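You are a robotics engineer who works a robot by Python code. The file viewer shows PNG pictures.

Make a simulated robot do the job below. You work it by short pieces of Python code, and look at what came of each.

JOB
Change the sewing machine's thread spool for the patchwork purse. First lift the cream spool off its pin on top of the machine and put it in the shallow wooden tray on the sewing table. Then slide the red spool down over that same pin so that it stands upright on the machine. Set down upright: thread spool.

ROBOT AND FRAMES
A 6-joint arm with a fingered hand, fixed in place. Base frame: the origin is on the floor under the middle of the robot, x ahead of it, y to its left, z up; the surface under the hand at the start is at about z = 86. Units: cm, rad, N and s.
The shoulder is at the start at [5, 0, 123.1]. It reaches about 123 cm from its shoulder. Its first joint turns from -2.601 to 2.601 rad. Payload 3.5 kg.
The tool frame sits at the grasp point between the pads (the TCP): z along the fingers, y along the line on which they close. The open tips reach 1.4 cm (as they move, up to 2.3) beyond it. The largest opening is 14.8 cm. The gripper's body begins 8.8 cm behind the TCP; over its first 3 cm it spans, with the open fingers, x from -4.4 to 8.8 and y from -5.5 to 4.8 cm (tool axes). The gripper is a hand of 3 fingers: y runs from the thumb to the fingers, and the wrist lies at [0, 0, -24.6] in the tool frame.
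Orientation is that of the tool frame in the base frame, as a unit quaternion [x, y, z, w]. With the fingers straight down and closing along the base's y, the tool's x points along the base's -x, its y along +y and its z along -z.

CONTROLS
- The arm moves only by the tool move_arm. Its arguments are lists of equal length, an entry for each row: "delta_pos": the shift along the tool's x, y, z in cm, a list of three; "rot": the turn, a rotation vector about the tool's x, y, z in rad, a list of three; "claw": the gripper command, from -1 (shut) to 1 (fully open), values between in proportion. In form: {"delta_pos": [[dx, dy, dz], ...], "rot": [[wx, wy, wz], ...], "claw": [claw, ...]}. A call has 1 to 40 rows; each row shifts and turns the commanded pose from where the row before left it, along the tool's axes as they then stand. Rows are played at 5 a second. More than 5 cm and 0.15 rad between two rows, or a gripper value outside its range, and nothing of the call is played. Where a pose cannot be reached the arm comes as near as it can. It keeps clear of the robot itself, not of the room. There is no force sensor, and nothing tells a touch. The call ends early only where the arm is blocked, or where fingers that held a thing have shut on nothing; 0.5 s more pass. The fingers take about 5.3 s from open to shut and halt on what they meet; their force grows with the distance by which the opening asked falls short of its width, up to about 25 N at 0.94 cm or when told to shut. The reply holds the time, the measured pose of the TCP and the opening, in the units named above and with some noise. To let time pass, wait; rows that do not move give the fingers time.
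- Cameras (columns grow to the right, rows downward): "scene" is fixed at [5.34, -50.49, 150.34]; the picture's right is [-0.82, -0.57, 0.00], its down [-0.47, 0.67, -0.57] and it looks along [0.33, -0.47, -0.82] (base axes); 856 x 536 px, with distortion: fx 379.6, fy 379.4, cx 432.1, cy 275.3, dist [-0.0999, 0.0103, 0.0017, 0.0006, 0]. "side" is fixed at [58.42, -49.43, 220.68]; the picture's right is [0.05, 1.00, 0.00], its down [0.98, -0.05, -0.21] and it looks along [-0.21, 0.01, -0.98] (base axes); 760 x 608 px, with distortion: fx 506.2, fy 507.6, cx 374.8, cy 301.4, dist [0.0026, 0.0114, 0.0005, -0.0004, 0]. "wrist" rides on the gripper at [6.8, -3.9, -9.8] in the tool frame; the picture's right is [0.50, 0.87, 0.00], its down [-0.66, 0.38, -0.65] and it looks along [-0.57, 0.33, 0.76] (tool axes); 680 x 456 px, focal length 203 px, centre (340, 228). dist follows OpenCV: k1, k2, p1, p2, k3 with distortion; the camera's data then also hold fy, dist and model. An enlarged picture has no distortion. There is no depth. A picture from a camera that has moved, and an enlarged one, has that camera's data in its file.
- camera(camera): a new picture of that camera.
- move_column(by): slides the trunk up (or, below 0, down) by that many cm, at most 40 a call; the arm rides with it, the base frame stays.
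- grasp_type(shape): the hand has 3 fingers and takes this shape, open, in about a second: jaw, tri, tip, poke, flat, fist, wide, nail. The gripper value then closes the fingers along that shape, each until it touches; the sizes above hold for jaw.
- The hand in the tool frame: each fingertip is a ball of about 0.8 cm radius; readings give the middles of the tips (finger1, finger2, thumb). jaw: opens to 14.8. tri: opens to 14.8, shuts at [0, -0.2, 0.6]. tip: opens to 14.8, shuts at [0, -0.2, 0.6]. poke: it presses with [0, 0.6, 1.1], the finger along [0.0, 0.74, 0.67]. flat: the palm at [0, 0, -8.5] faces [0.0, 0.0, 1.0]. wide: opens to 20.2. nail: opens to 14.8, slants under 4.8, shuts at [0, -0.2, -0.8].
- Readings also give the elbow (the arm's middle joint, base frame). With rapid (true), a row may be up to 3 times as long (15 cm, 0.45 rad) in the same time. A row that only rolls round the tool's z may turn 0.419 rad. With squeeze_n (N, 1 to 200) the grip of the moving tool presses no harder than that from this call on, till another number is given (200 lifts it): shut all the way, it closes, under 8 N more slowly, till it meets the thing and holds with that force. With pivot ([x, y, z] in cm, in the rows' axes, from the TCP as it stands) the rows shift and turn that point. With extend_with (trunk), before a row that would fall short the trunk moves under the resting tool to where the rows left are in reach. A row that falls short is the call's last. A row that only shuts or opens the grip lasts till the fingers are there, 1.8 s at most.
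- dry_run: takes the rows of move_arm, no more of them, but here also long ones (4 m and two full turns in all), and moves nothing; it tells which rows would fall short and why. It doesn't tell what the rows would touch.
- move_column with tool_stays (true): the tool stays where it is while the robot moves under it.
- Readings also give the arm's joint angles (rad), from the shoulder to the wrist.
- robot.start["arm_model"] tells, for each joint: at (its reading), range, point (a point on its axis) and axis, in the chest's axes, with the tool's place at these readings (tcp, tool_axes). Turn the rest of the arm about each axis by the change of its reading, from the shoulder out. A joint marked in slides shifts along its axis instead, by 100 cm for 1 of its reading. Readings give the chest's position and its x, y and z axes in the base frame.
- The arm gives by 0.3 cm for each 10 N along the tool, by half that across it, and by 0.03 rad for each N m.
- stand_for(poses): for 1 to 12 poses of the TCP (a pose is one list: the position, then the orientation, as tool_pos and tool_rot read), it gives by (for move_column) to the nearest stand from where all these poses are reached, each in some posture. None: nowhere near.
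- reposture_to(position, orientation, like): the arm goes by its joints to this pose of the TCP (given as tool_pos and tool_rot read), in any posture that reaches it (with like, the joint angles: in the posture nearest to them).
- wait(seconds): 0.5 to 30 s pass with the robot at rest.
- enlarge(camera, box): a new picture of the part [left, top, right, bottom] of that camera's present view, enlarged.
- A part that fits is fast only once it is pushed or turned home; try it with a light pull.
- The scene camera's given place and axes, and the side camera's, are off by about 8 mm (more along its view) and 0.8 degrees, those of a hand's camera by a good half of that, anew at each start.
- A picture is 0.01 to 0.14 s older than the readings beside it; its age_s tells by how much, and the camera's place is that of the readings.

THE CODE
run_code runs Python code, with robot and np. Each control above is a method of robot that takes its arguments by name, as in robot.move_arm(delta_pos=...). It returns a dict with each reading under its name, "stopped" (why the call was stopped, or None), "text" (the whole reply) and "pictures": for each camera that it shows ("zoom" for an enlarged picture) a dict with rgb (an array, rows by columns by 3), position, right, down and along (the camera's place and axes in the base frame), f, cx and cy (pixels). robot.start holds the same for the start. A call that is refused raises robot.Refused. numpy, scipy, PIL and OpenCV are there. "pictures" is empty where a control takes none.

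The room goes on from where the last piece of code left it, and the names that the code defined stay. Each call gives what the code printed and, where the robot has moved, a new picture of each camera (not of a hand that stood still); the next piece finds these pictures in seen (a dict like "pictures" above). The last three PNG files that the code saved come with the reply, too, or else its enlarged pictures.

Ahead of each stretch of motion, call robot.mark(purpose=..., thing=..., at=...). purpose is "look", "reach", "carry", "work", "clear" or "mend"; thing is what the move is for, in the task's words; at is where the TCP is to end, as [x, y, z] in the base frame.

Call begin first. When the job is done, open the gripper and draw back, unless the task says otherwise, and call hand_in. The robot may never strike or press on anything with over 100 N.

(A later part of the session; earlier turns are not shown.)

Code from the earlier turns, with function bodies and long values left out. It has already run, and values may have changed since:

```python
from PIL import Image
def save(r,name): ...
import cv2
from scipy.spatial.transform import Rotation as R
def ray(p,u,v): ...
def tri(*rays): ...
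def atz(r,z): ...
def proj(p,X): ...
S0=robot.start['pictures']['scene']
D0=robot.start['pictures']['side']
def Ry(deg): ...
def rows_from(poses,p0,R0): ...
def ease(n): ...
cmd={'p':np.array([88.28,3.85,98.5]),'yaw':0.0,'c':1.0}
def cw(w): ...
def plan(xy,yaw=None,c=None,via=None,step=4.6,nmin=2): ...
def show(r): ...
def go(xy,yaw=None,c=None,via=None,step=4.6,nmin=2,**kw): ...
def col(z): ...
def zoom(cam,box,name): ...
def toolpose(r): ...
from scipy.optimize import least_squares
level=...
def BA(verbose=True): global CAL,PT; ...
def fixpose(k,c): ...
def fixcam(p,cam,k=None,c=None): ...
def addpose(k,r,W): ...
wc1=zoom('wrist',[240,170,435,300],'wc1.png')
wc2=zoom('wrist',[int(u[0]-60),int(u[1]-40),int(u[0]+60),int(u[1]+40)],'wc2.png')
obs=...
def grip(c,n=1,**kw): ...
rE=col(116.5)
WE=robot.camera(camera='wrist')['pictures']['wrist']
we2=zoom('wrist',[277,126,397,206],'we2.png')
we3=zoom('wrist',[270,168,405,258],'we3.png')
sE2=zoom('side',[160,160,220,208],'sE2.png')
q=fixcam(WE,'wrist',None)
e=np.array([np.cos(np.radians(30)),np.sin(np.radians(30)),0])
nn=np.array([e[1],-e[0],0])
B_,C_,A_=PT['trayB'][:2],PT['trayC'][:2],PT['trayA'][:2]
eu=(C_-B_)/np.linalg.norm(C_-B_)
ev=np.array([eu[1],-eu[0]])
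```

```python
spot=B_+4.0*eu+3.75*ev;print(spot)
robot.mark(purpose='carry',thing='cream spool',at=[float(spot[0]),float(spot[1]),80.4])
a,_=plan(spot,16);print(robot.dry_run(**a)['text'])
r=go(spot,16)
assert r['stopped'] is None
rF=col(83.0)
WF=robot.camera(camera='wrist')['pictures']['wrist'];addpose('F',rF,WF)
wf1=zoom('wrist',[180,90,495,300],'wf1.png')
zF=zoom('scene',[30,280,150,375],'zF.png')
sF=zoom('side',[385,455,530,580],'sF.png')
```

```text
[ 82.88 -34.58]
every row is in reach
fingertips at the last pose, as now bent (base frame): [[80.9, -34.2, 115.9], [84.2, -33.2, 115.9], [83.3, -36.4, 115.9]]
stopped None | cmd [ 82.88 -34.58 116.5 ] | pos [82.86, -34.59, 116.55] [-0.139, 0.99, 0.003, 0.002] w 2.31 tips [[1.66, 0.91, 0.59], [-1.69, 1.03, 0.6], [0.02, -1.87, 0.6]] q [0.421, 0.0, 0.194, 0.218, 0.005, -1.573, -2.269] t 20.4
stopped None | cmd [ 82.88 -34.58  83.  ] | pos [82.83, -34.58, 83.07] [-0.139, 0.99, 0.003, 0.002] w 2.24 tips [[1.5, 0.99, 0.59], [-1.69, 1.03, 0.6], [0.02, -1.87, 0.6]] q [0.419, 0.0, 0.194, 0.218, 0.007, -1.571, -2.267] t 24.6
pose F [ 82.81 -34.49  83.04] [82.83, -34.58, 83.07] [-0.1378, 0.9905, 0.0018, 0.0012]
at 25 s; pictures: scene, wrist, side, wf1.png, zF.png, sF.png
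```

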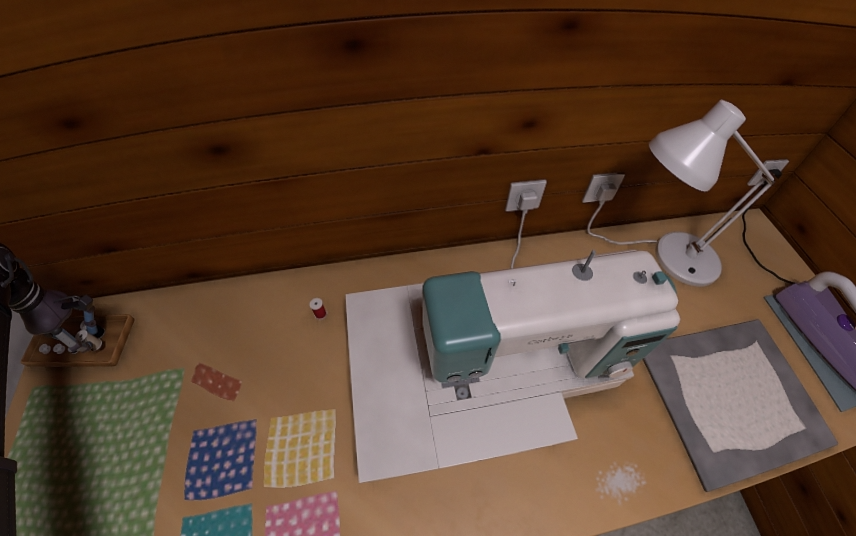

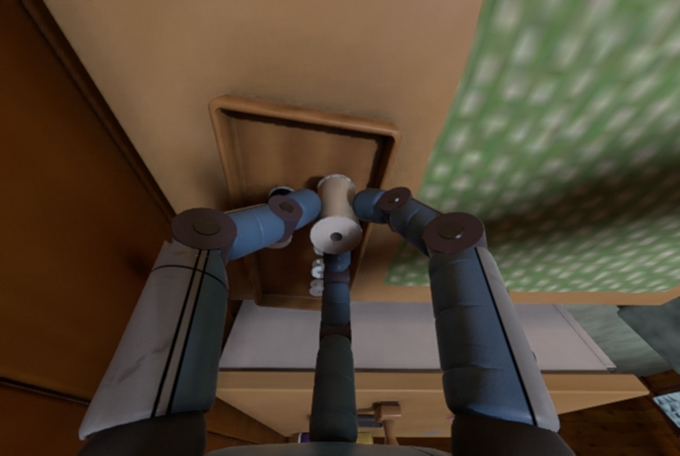

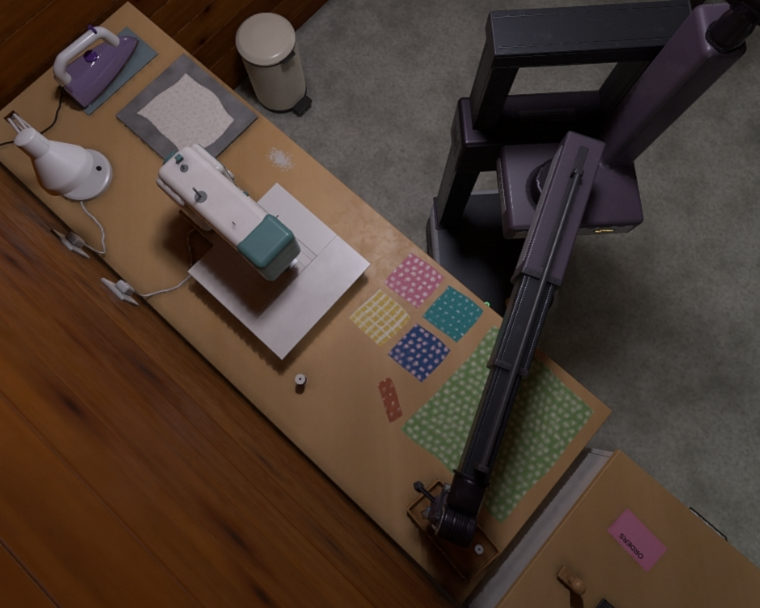

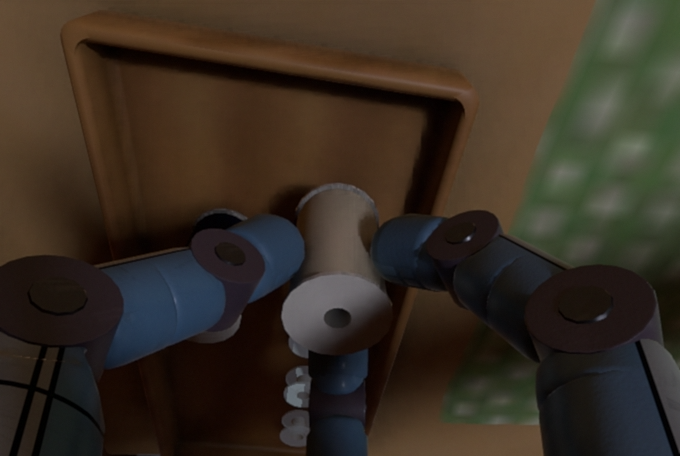

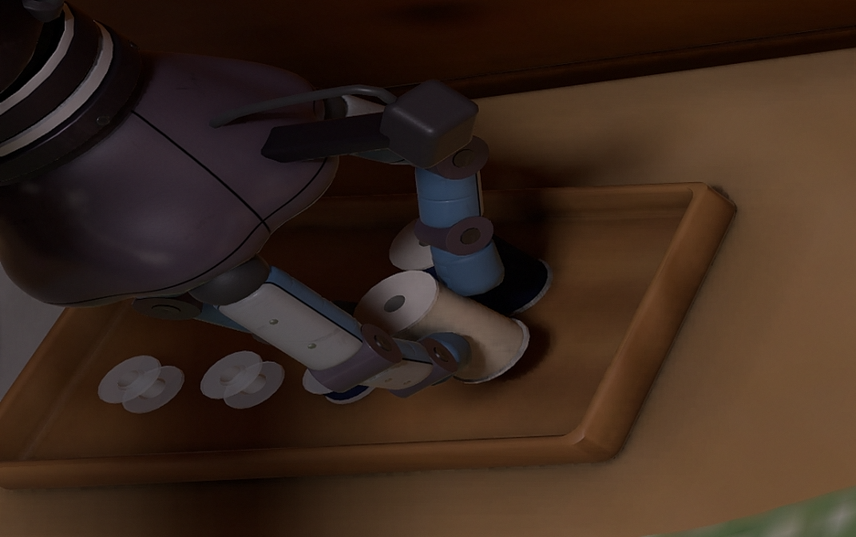

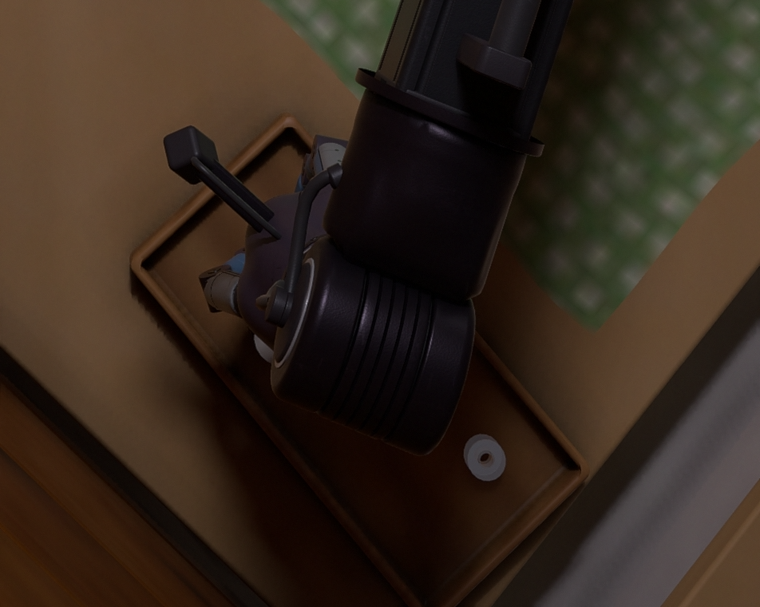

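```python
wf3=zoom('wrist',[270,168,405,258],'wf3.png')
obs+=[('trayA','wrist','F',wf1,73,32,4),('trayB','wrist','F',wf1,469,95,4),('gr','wrist','F',wf1,443,421,3),('heldF','wrist','F',wf1,337,318,1),('heldF','scene',None,zF,395,304,1.5),('bob3','wrist','F',wf1,295,436,2.5)]
BA(False)
for n in('heldF','blue top','trayA','trayB','gr','red top','pin top','cream top'):print(n,PT[n])
print(fixpose('F',CAL)[0])
zF2=zoom('scene',[65,305,125,360],'zF2.png')
```

```text
cost 29.319938297079705 119
scene [0.24 0.28 0.04] [-0.54  0.38  0.06] sd [0.14 0.25 0.18]
side [-0.48  0.1   0.3 ] [-0.47 -0.14  0.12] sd [0.46 0.43 0.17]
wrist [-0.25  0.33  0.69] [ 0.27  0.23 -0.55] sd [0.07 0.05 0.14]
tip [ 0.16 -0.17]
out ('trayC', 'wrist', '0') [-2.8   1.34]
heldF [ 83.01 -34.31  83.82]
blue top [ 87.98 -35.92  81.22]
trayA [ 84.65 -43.34  77.83]
trayB [ 77.56 -34.27  77.82]
gr [ 89.61 -18.26  76.16]
red top [ 49.12 -70.55  80.79]
pin top [  5.3  -90.13 110.12]
cream top [  5.3  -90.13 109.91]
[ 82.81 -34.53  83.05]
at 25 s; pictures: wf3.png, zF2.png
```

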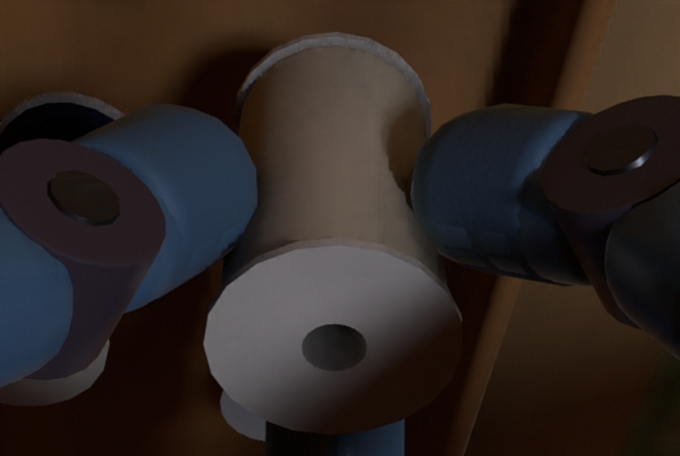

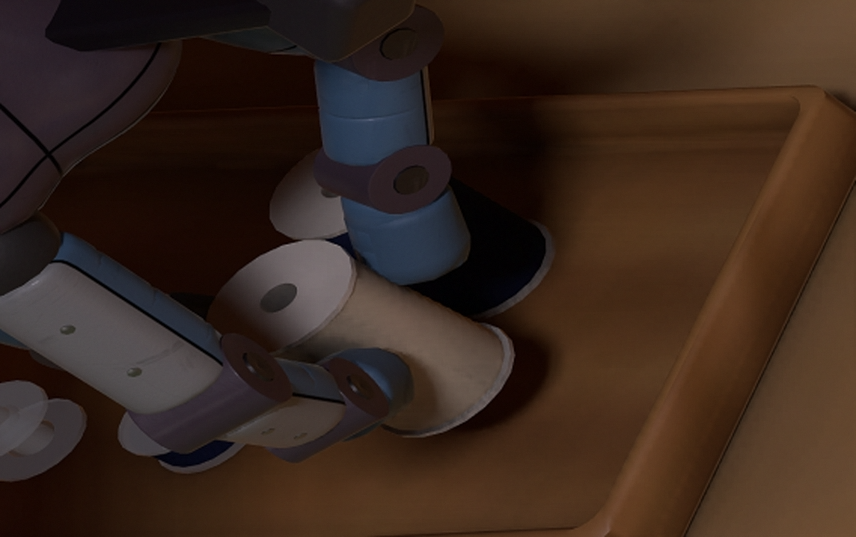

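```python
rG=col(80.27)
wg3=zoom('wrist',[270,168,405,258],'wg3.png')
zG2=zoom('scene',[65,305,125,360],'zG2.png')
wg1=zoom('wrist',[180,90,495,300],'wg1.png')
```

```text
stopped None | cmd [ 82.88 -34.58  80.27] | pos [82.85, -34.47, 80.32] [-0.139, 0.99, 0.003, 0.002] w 2.24 tips [[1.5, 0.99, 0.59], [-1.69, 1.03, 0.6], [0.02, -1.87, 0.6]] q [0.419, 0.0, 0.194, 0.218, 0.007, -1.571, -2.267] t 25.5
at 26 s; pictures: scene, wrist, side, wg3.png, zG2.png, wg1.png
```

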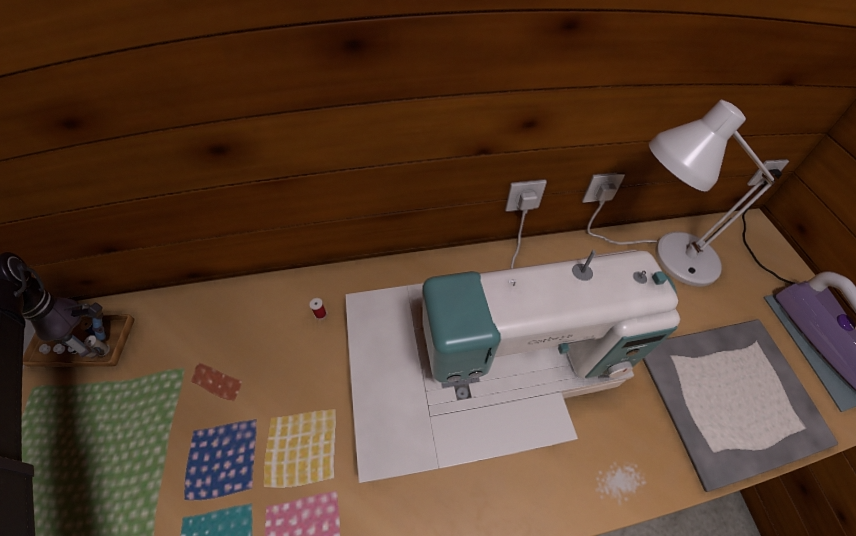

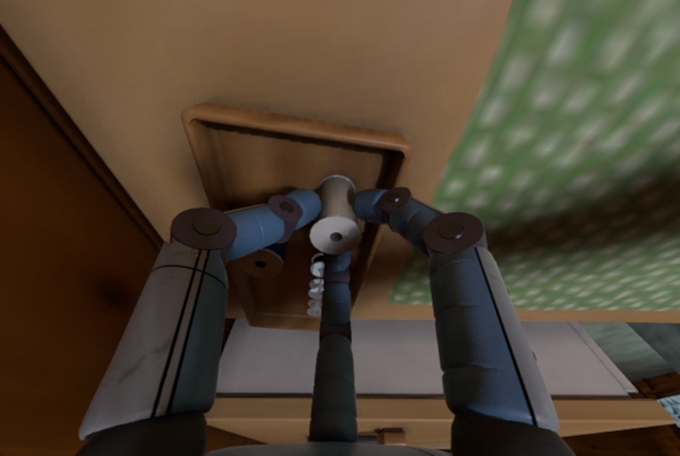

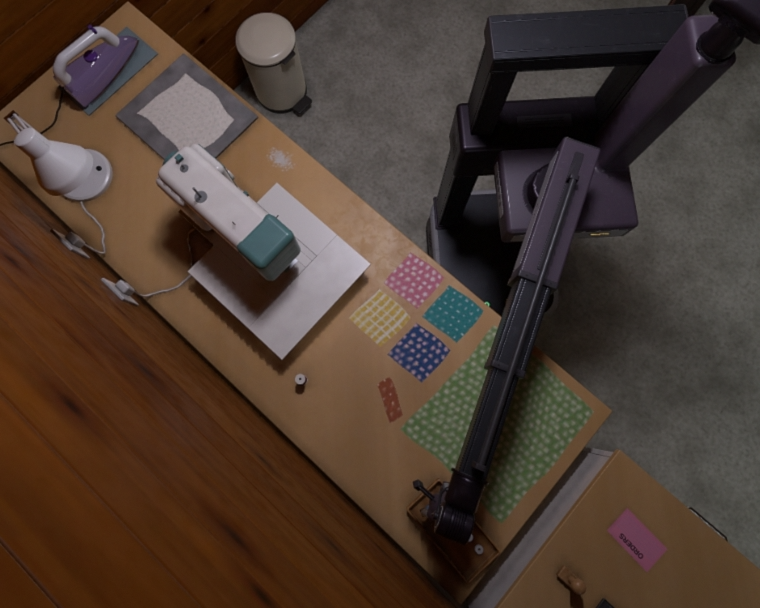

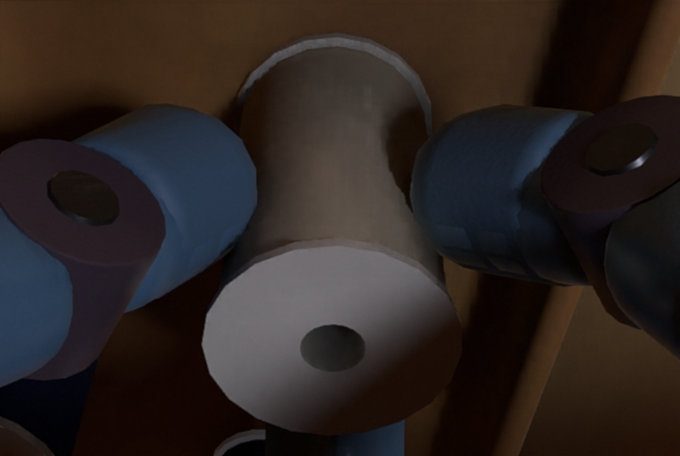

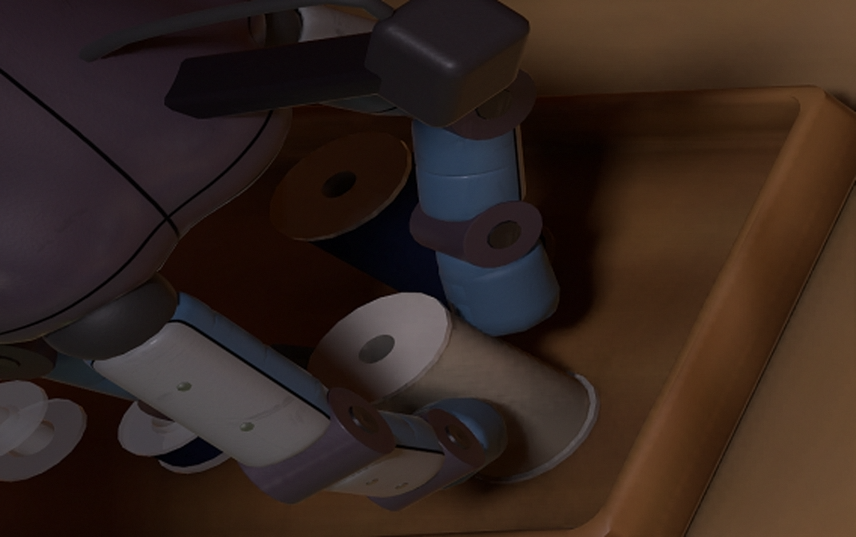

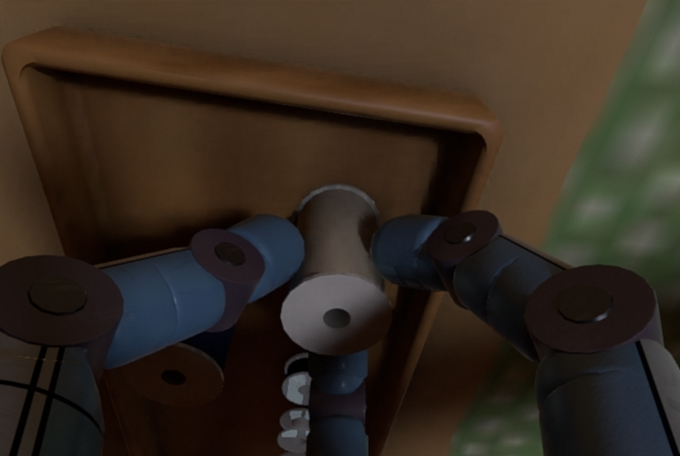

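```python
robot.mark(purpose='clear',thing='cream spool',at=[float(spot[0]),float(spot[1]),86.0])
WG=robot.camera(camera='wrist')['pictures']['wrist'];addpose('G',rG,WG)
r=grip(cw(5.2))
wh3=zoom('wrist',[270,168,405,258],'wh3.png')
assert r['width']>4.5
rH=col(86.0)
WH=robot.camera(camera='wrist')['pictures']['wrist'];addpose('H',rH,WH)
wh1=zoom('wrist',[230,110,440,250],'wh1.png')
zH2=zoom('scene',[65,305,125,360],'zH2.png')
```

```text
pose G [ 82.88 -34.57  80.31] [82.85, -34.47, 80.32] [-0.137, 0.9906, 0.0024, 0.0006]
stopped None | cmd [ 82.88 -34.58  80.27] | pos [82.85, -34.47, 80.29] [-0.139, 0.99, 0.003, 0.002] w 5.15 tips [[2.97, 1.71, 0.61], [-2.84, 1.64, 0.66], [-0.04, -3.39, 0.62]] q [0.419, 0.0, 0.194, 0.218, 0.007, -1.571, -2.267] t 26.9
stopped None | cmd [ 82.88 -34.58  86.  ] | pos [82.88, -34.54, 85.99] [-0.139, 0.99, 0.003, 0.002] w 5.16 tips [[2.97, 1.71, 0.61], [-2.84, 1.64, 0.66], [-0.04, -3.39, 0.62]] q [0.419, 0.0, 0.194, 0.218, 0.005, -1.571, -2.267] t 28.2
pose H [ 82.83 -34.56  85.96] [82.88, -34.54, 85.99] [-0.1381, 0.9904, 0.0022, 0.0006]
at 28 s; pictures: scene, wrist, side, wh3.png, wh1.png, zH2.png
```

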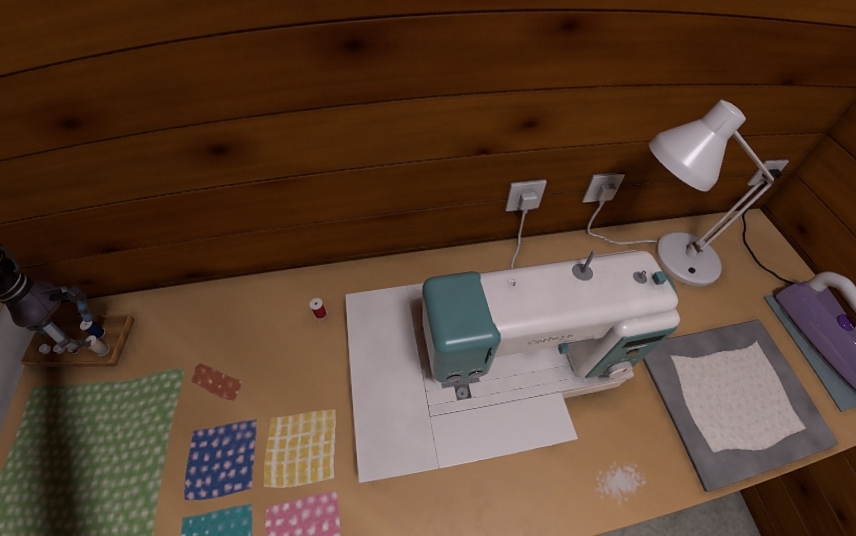

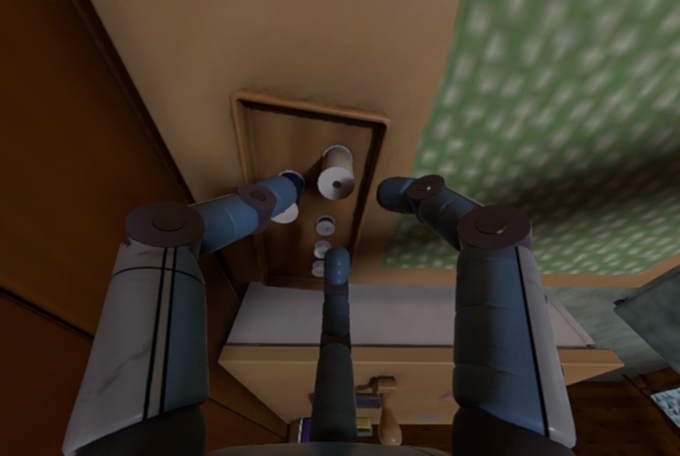

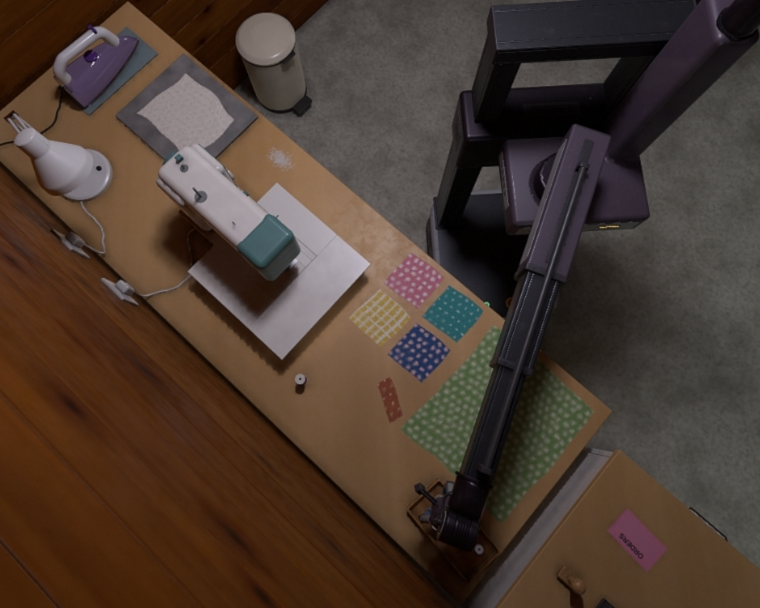

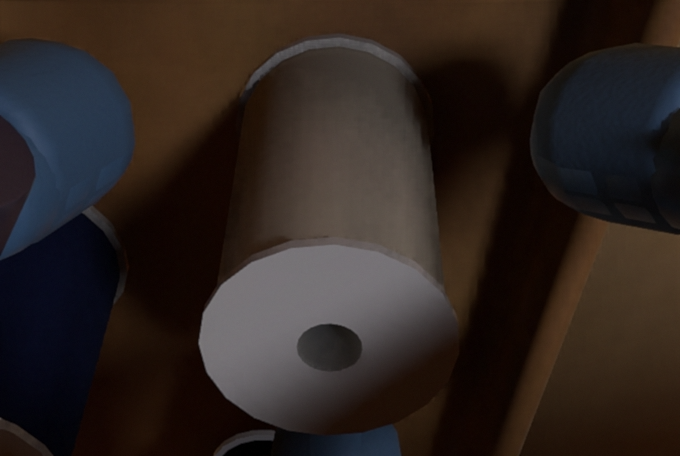

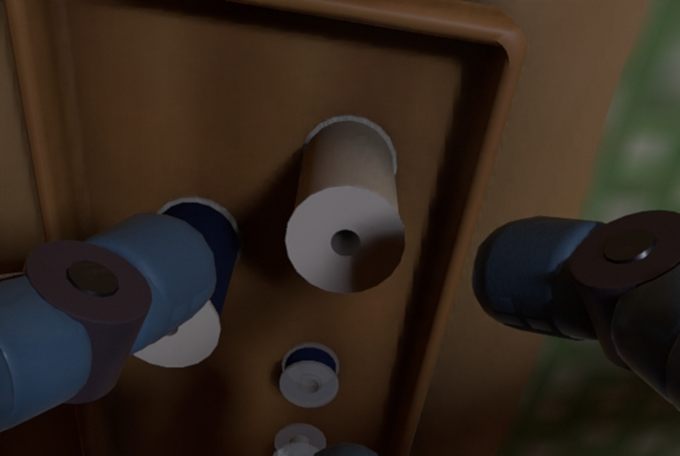

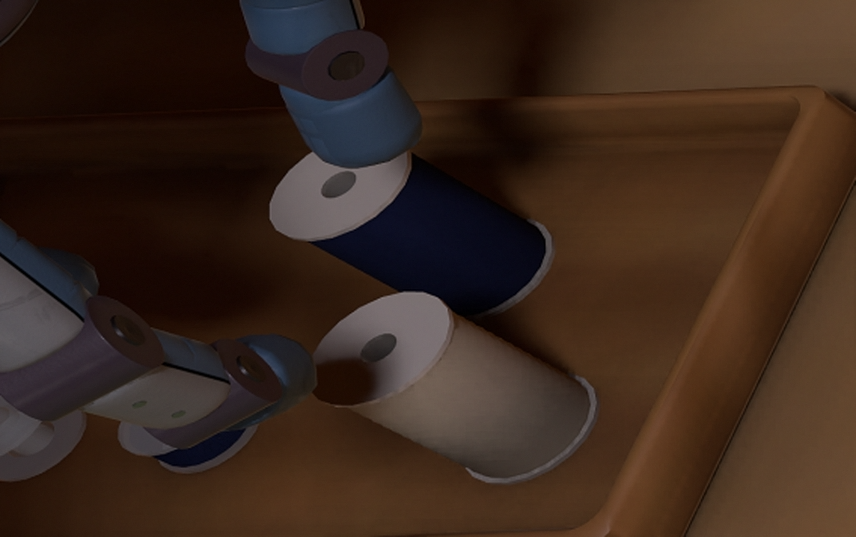

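```python
obs+=[('creamT','wrist','G',wh3,329.5,347.5,1.5),('creamT','wrist','H',wh1,345.5,243,1),('creamT','scene',None,zH2,378,347,2),('blue top','wrist','G',wg1,174,378,1.5),('blue top','scene',None,zH2,339,184,2),('bob1','wrist','H',wh1,309,385,2)]
level.append(['creamT','blue top'])
BA(False)
for n in('creamT','blue top','red top','pin top','cream top','ext corner'):print(n,PT[n])
red=PT['red top'].copy();e=(red[:2]-[5,0]);e/=np.linalg.norm(e)
ds=[]
for uv,z in (((262,269),105.5),((295,237),105.5),((301,252),95),((272,281),95)):
    X=atz(ray(fixcam(D0,'side'),*uv),z);d=float((X[0]-5)*e[1]-X[1]*e[0]);ds.append(d);print(X,d)
assert min(ds)>10
robot.mark(purpose='reach',thing='red spool',at=[float(red[0]),float(red[1]),79.9])
rI=go(red[:2]+[0.0,-0.03],12,cw(5.8))
WI=robot.camera(camera='wrist')['pictures']['wrist'];addpose('I',rI,WI)
wi1=zoom('wrist',[277,126,397,206],'wi1.png')
print(proj(fixcam(wi1,'wrist','I'),red))
zI=zoom('scene',[230,230,390,350],'zI.png')
```

```text
cost 30.380049914820688 130
scene [0.25 0.25 0.01] [-0.54  0.37  0.04] sd [0.13 0.24 0.18]
side [-0.54  0.12  0.27] [-0.5  -0.17  0.1 ] sd [0.46 0.43 0.16]
wrist [-0.26  0.35  0.71] [ 0.3   0.2  -0.53] sd [0.07 0.05 0.14]
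tip [ 0.16 -0.17]
out ('trayC', 'wrist', '0') [-2.89  1.36]
creamT [ 82.96 -34.46  81.25]
blue top [ 87.99 -35.98  81.23]
red top [ 49.13 -70.59  80.79]
pin top [  5.31 -90.13 110.11]
cream top [  5.31 -90.13 109.91]
ext corner [ 43.81 -74.95  83.59]
[ 24.51 -75.24 105.5 ] 23.33803058807354
[ 17.02 -67.28 105.5 ] 25.468518753569754
[ 17.47 -67.44  95.  ] 25.171916935985898
[ 24.81 -75.06  95.  ] 22.99254505535781
stopped None | cmd [ 49.13 -70.62  86.  ] | pos [48.96, -70.61, 85.99] [-0.106, 0.994, 0.002, 0.001] w 5.69 tips [[3.16, 1.78, 0.6], [-3.15, 1.82, 0.59], [-0.02, -3.68, 0.61]] q [1.014, 0.0, 0.185, 0.208, 0.002, -1.573, -2.796] t 31.4
pose I [ 49.05 -70.56  85.99] [48.96, -70.61, 85.99] [-0.1056, 0.9944, 0.0012, 0.0001]
[335.15 317.54]
at 31 s; pictures: scene, wrist, side, wi1.png, zI.png
```

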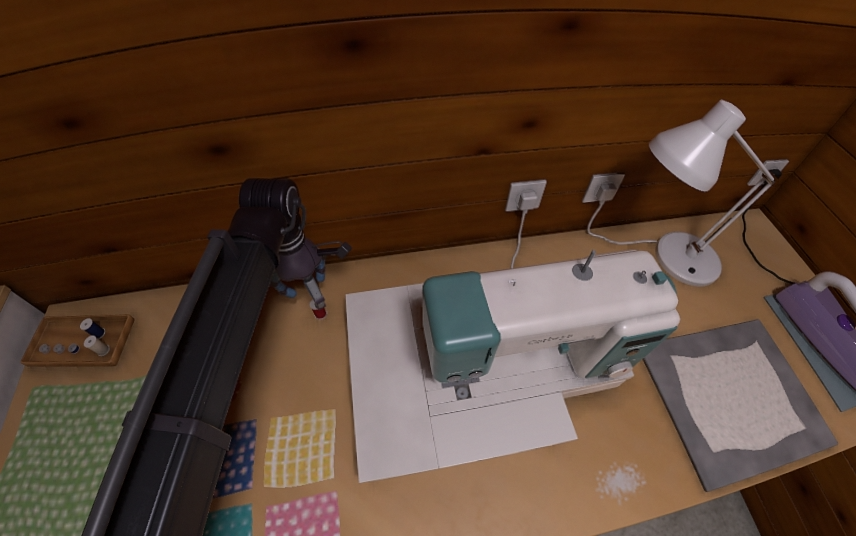

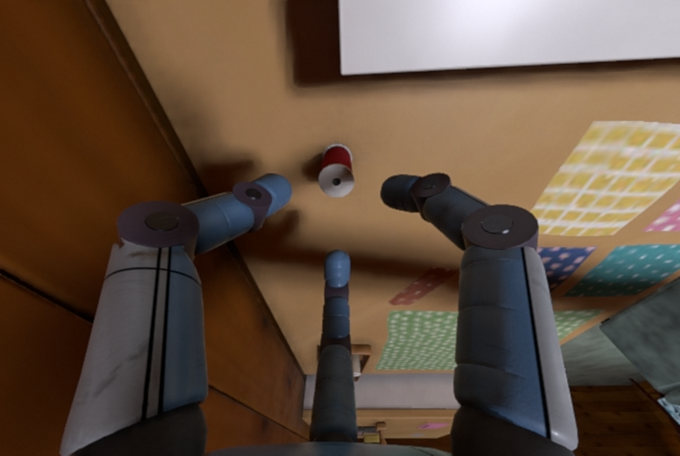

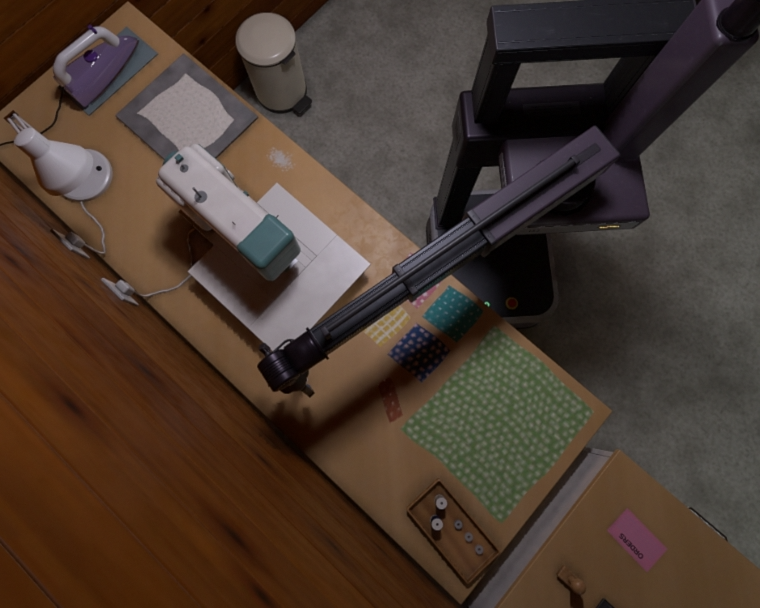

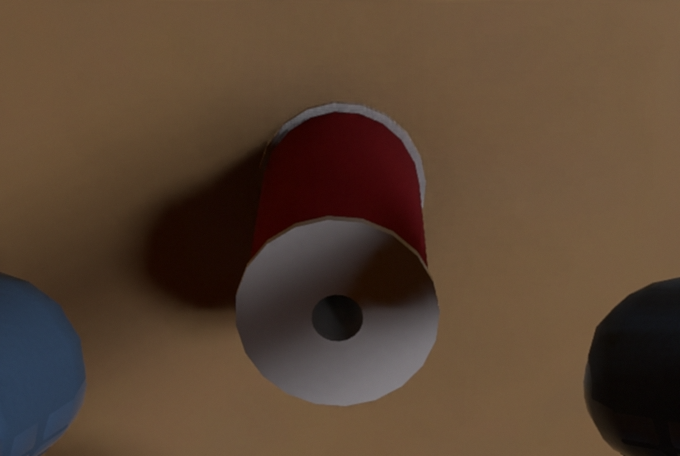

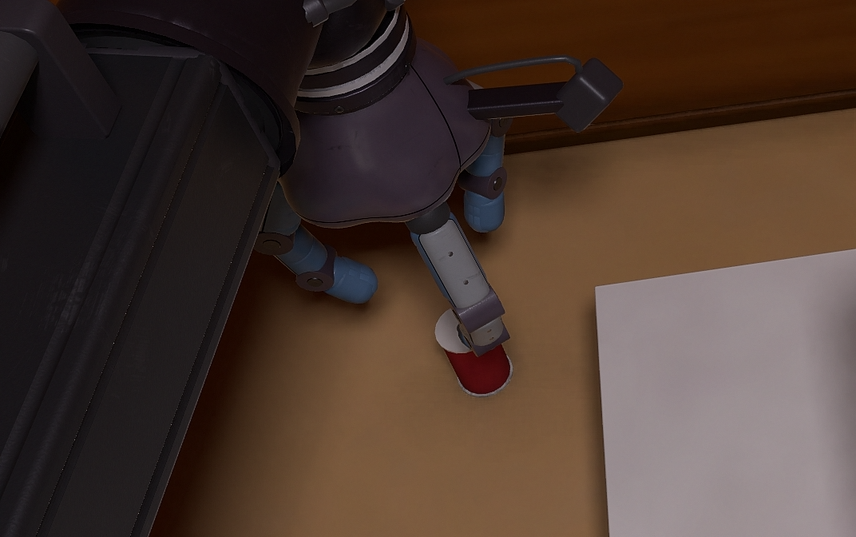

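```python
rJ=col(79.85)
WJ=robot.camera(camera='wrist')['pictures']['wrist'];addpose('J',rJ,WJ)
wj3=zoom('wrist',[270,168,405,258],'wj3.png')
wj1=zoom('wrist',[240,170,435,300],'wj1.png')
```

```text
stopped None | cmd [ 49.13 -70.62  79.85] | pos [48.94, -70.6, 79.83] [-0.106, 0.994, 0.002, 0.001] w 5.69 tips [[3.16, 1.78, 0.6], [-3.15, 1.82, 0.59], [-0.02, -3.68, 0.61]] q [1.014, 0.0, 0.185, 0.208, 0.002, -1.573, -2.796] t 32.6
pose J [ 49.02 -70.58  79.71] [48.94, -70.6, 79.83] [-0.1056, 0.9944, -0.0003, 0.0007]
at 33 s; pictures: scene, wrist, side, wj3.png, wj1.png
```

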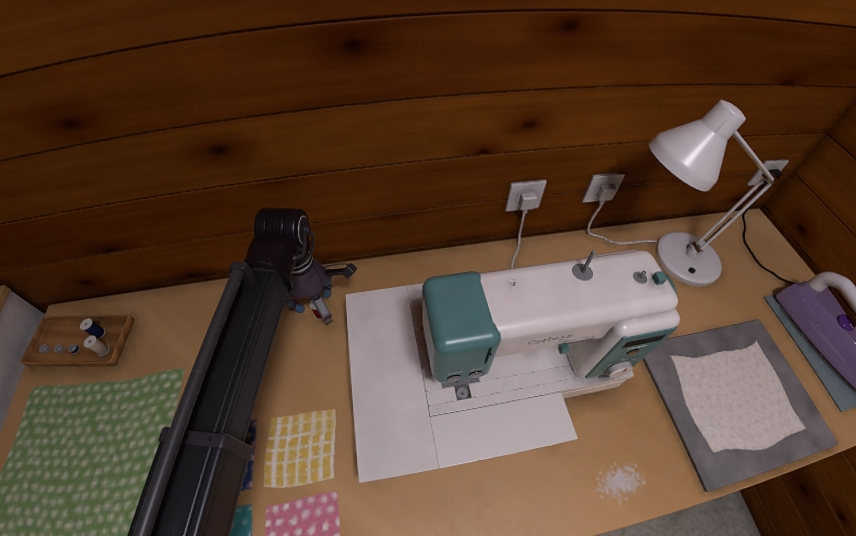

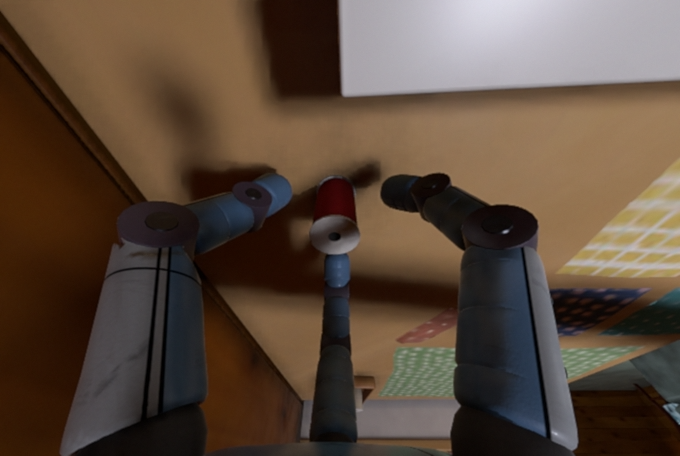

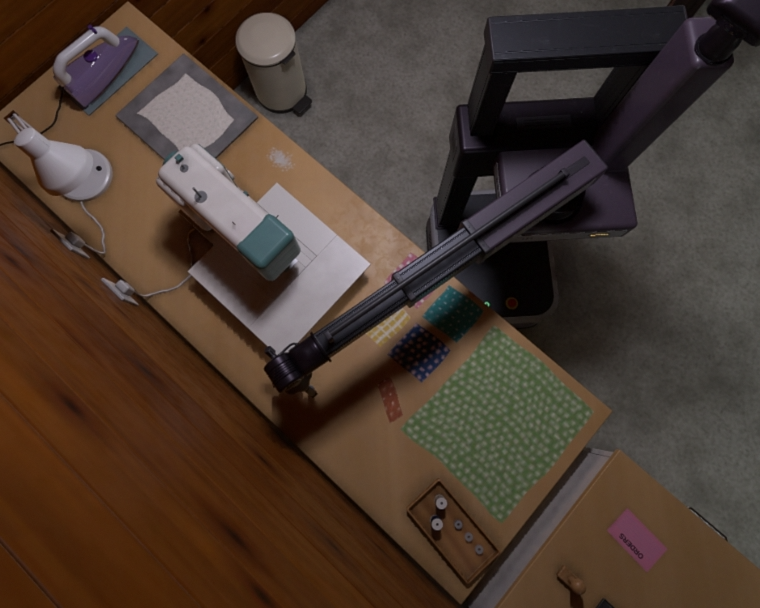

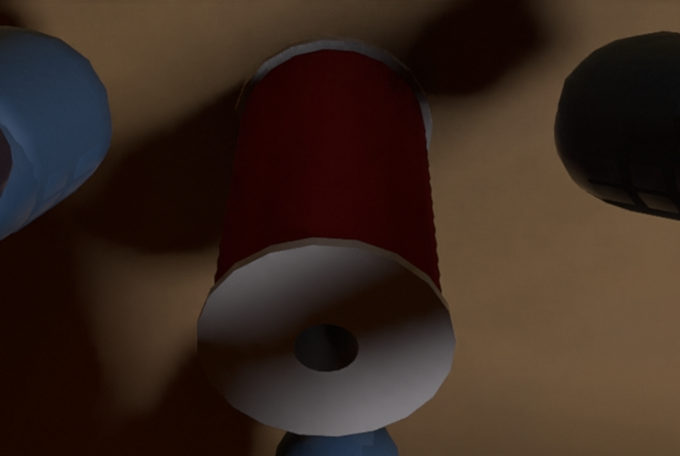

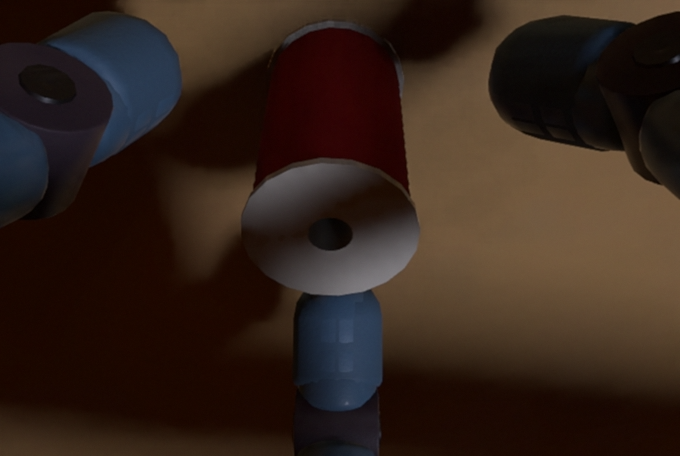

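```python
rK=grip(-1,squeeze_n=8)
wk3=zoom('wrist',[270,168,405,258],'wk3.png')
```

```text
stopped None | cmd [ 49.13 -70.62  79.85] | pos [48.94, -70.6, 79.87] [-0.106, 0.994, 0.002, 0.001] w 2.33 tips [[1.82, 0.98, 0.49], [-1.81, 1.15, 0.55], [0.06, -1.54, 0.57]] q [1.014, 0.0, 0.185, 0.208, 0.002, -1.573, -2.796] t 34.5
at 35 s; pictures: scene, wrist, side, wk3.png
```

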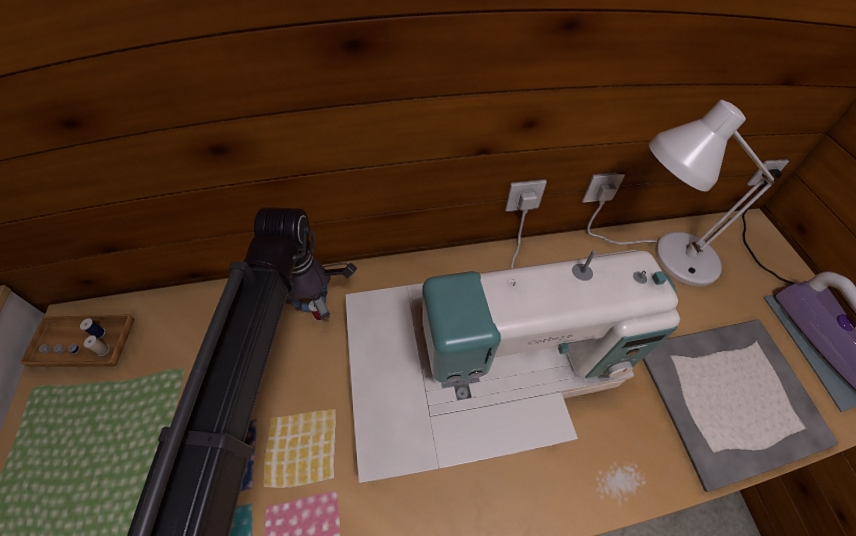

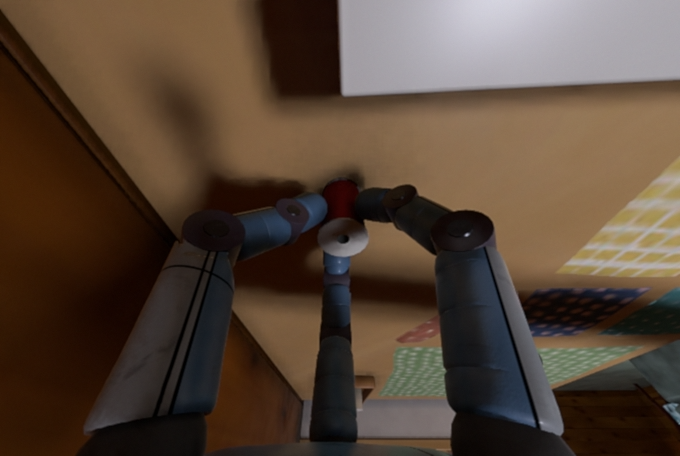

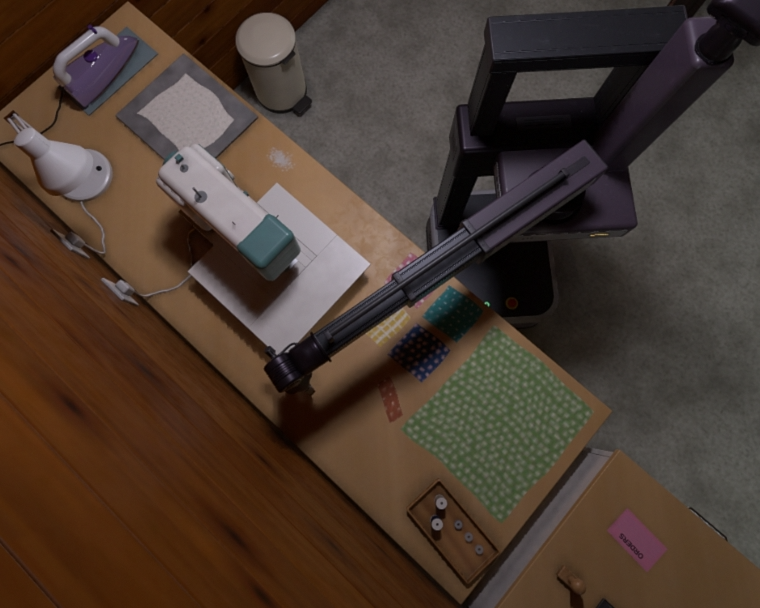

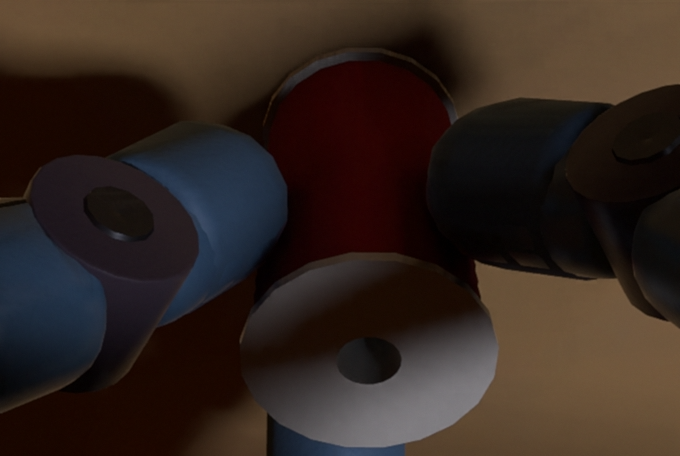

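```python
robot.mark(purpose='carry',thing='red spool',at=[5.3,-90.2,109.0])
rL=col(116.5)
WL=robot.camera(camera='wrist')['pictures']['wrist'];addpose('L',rL,WL)
wl3=zoom('wrist',[270,168,405,258],'wl3.png')
u=proj(fixcam(S0,'scene'),np.array(rL['tool_pos'])-[0,0,1.3]);print(u)
zL=zoom('scene',[int(u[0]-45),int(u[1]-30),int(u[0]+45),int(u[1]+30)],'zL.png')
```

```text
stopped None | cmd [ 49.13 -70.62 116.5 ] | pos [48.9, -70.55, 116.43] [-0.106, 0.994, 0.002, 0.0] w 2.32 tips [[1.87, 1.12, 0.54], [-1.81, 1.15, 0.55], [0.06, -1.54, 0.57]] q [1.014, 0.0, 0.185, 0.206, 0.002, -1.573, -2.796] t 39.1
pose L [ 48.94 -70.59 116.4 ] [48.9, -70.55, 116.43] [-0.105, 0.9945, 0.0003, -0.0008]
[260.68 179.73]
at 39 s; pictures: scene, wrist, side, wl3.png, zL.png
```

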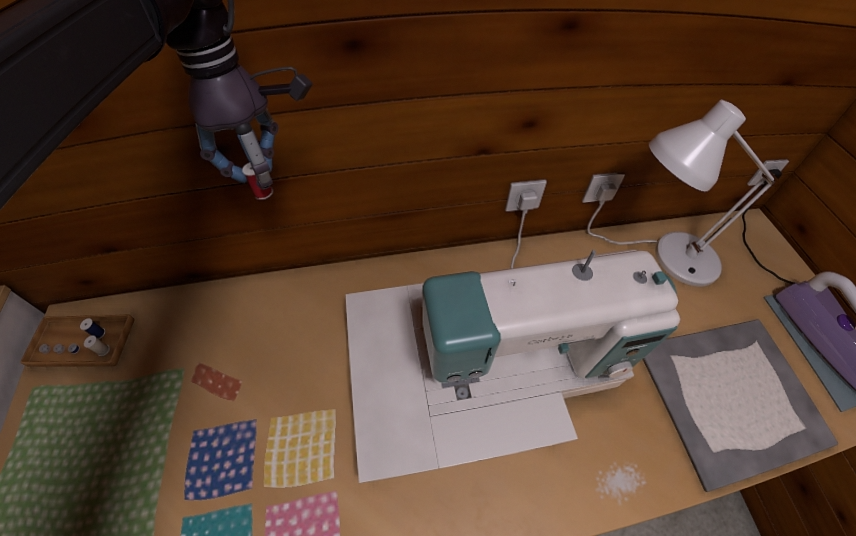

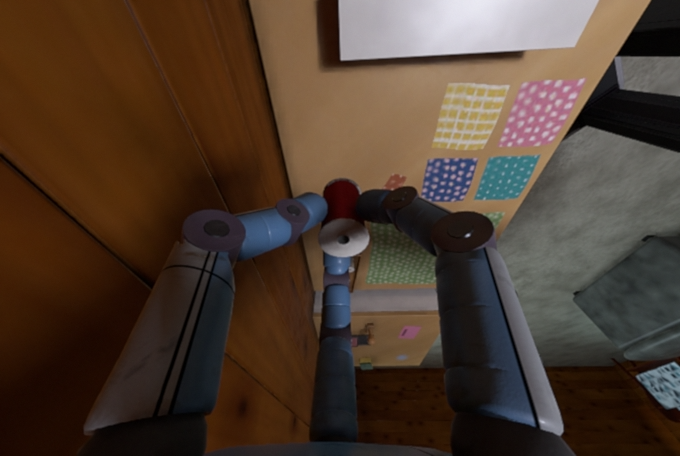

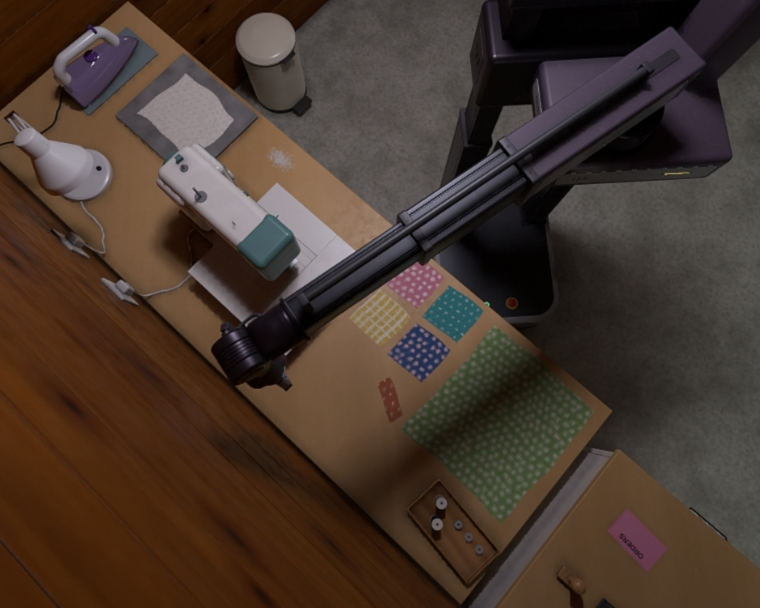

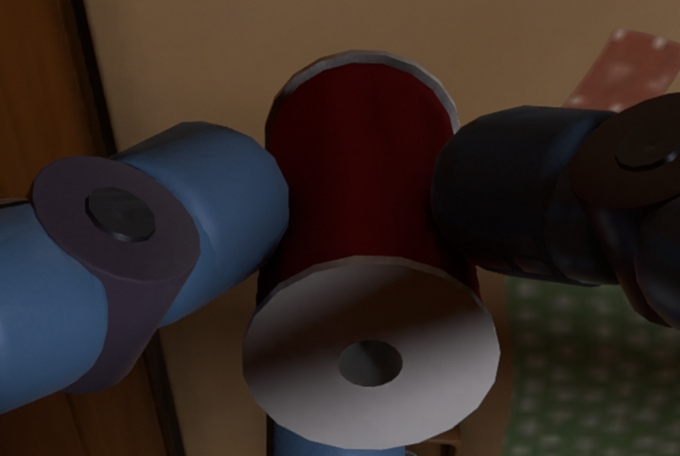

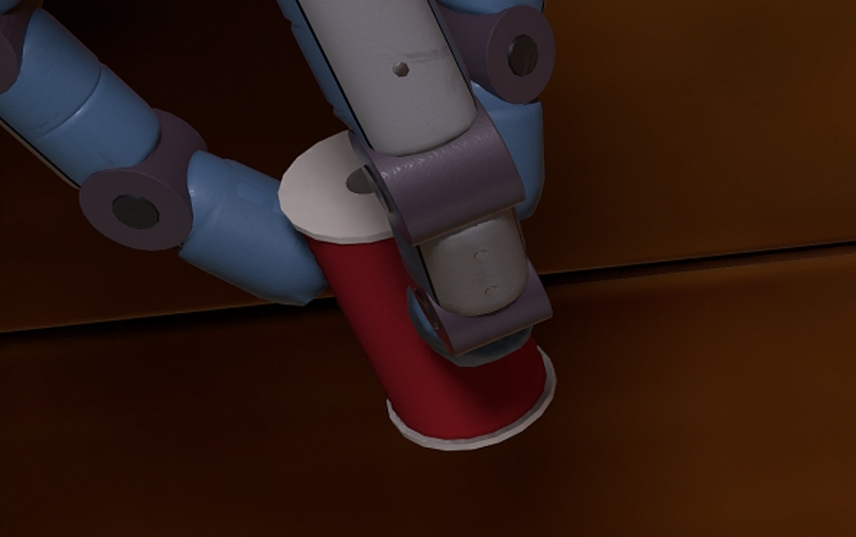

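```python
from scipy.ndimage import map_coordinates,gaussian_filter
def circle(x,h,r,th):
    # x: bottom centre (3), tilt (2); up axis +z
    Rr=R.from_rotvec([-x[4],x[3],0])
    return x[:3]+Rr.apply(np.c_[r*np.cos(th),r*np.sin(th),np.full(len(th),h)])
def edges(q,x,h,r,th,w,thr=2.5):
    g=gaussian_filter(np.sqrt(q['rgb'].astype(float))*12,(1,1,0))
    P=proj(q,circle(x,h,r,th));P2=proj(q,circle(x,h,r,th+1e-3));T=P2-P;T/=np.linalg.norm(T,axis=1)[:,None];N=np.c_[T[:,1],-T[:,0]]
    s=np.arange(-w,w+.01,0.25);out=[]
    for t,p,n in zip(th,P,N):
        L=p+s[:,None]*n
        v=np.stack([map_coordinates(g[...,c],[L[:,1],L[:,0]],order=1) for c in range(3)],1)
        d=np.linalg.norm(np.gradient(v,0.25,axis=0),axis=1);i=d.argmax()
        if d[i]>thr and 0<i<len(s)-1:out.append((t,L[i],n))
    return out
def resid(q,x,h,r,pts):
    th=np.linspace(0,2*np.pi,361);P=proj(q,circle(x,h,r,th));c=P.mean(0);res=[]
    for p in pts:
        i=np.linalg.norm(P[:-1]-p,axis=1).argmin();T=P[i+1]-P[(i-1)%360];N=np.array([T[1],-T[0]])/np.linalg.norm(T)
        res.append((np.array(p)-P[i])@N)
    return res
def fit(data,x0,H=4.5,freeH=False):
    def f(x):
        res=[]
        for q,kind,pts in data:
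            h=x[5]
            if kind=='c':res+=list((proj(q,circle(x,h,0,np.zeros(1)))[0]-pts)*1.5)
            else:res+=resid(q,x,h if kind=='top' else 0.0,1.39,pts)
        return np.array(res+[(x[5]-H)/(1 if freeH else 0.001)])
    s=least_squares(f,np.r_[x0,0,0,H],loss='soft_l1',diff_step=None);return s.x,np.sqrt(np.mean(s.fun**2))
def overlay(q,x,name):
    im=np.clip((q['rgb']/255.)**0.7*255,0,255).astype(np.uint8).copy();th=np.linspace(0,2*np.pi,48)
    for h,r in((0,1.39),(x[5],1.39),(x[5],.35),(0,.35)):
        for p in proj(q,circle(x,h,r,th)):cv2.circle(im,(int(round(p[0])),int(round(p[1]))),1,(0,255,0),-1)
    Image.fromarray(im).save(name)
def intool(x,k):
    tp,tR=fixpose(k,CAL);return tR.inv().apply(x[:3]-tp),tR.inv().apply(circle(x,x[5],0,np.zeros(1))[0]-tp)
obs+=[('red top','wrist','I',wi1,337.5,317.5,1.5),('red top','wrist','J',wj3,326,347.5,1.5),('ext corner','wrist','I',WI,341,74.5,0.8),('ext corner','wrist','J',WJ,341.5,96.5,0.8),('ext corner','wrist','L',WL,340,60,0.7),('ext2','wrist','L',WL,574.5,47,0.7),
('cream base disc','wrist','E',we2,348,161,2),('pin top','side',None,sE2,421,355,2),('cream base disc','side',None,sE2,514,464,1.5),('winder top','side',None,sE2,277,70,2)]
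BA(False);print(PT['pin top'],PT['cream base disc'])
qE=fixcam(we3,'wrist','E');qEs=fixcam(sE2,'side')
dE=[(qE,'c',(333.5,345.5)),(qE,'top',[(202,340),(463,340),(335,433)]),(qE,'bot',[(335,32),(236,125),(432.5,118),(270,56),(400,54)]),
(qEs,'c',(270.5,173)),(qEs,'top',[(191,175),(350,175),(272,98),(270,247)]),(qEs,'bot',[(365,357),(441,285),(420,334)])]
xE,e=fit(dE,[5.3,-90.1,112.9],freeH=True);print('cream',xE[:3],np.degrees(xE[3:5]),xE[5],e,intool(xE,'E'))
qL=fixcam(wl3,'wrist','L');qLs=fixcam(zL,'scene')
dL=[(qL,'c',(370.5,363)),(qL,'top',[(242,358),(500,360),(372,449)]),(qL,'bot',[(362,50),(265,138),(460,135),(300,71),(430,75)]),
(qLs,'top',[(278,198),(305,150),(335,133)]),(qLs,'bot',[(455,451),(556,385),(388,415),(520,433)])]
xL,e=fit(dL,[49,-70.3,112.9],freeH=True);print('red',xL[:3],np.degrees(xL[3:5]),xL[5],e,intool(xL,'L'))
overlay(qEs,xE,'o1.png');overlay(qL,xL,'o2.png');overlay(qLs,xL,'o3.png')
```

```text
cost 34.97389259000823 150
scene [0.29 0.28 0.06] [-0.54  0.4   0.01] sd [0.12 0.19 0.16]
side [-0.38  0.26  0.26] [-0.55 -0.11  0.09] sd [0.38 0.34 0.16]
wrist [-0.23  0.34  0.68] [ 0.33  0.19 -0.51] sd [0.06 0.05 0.14]
tip [ 0.17 -0.17]
out ('trayC', 'wrist', '0') [-2.89  1.35]
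[  5.3  -90.13 110.13] [  5.31 -90.14 105.25]
cream [  5.18 -90.19 112.89] [0.37 0.39] 4.5989183967002285 0.9589604402563168 (array([-0.06, -0.03,  3.58]), array([-0.04,  0.02, -1.02]))
red [ 48.9  -70.13 112.95] [-1.51 -0.22] 4.615951006315401 2.4509397923107707 (array([-0.07,  0.43,  3.46]), array([ 0.06,  0.44, -1.16]))
at 39 s; pictures: o1.png, o2.png, o3.png
```

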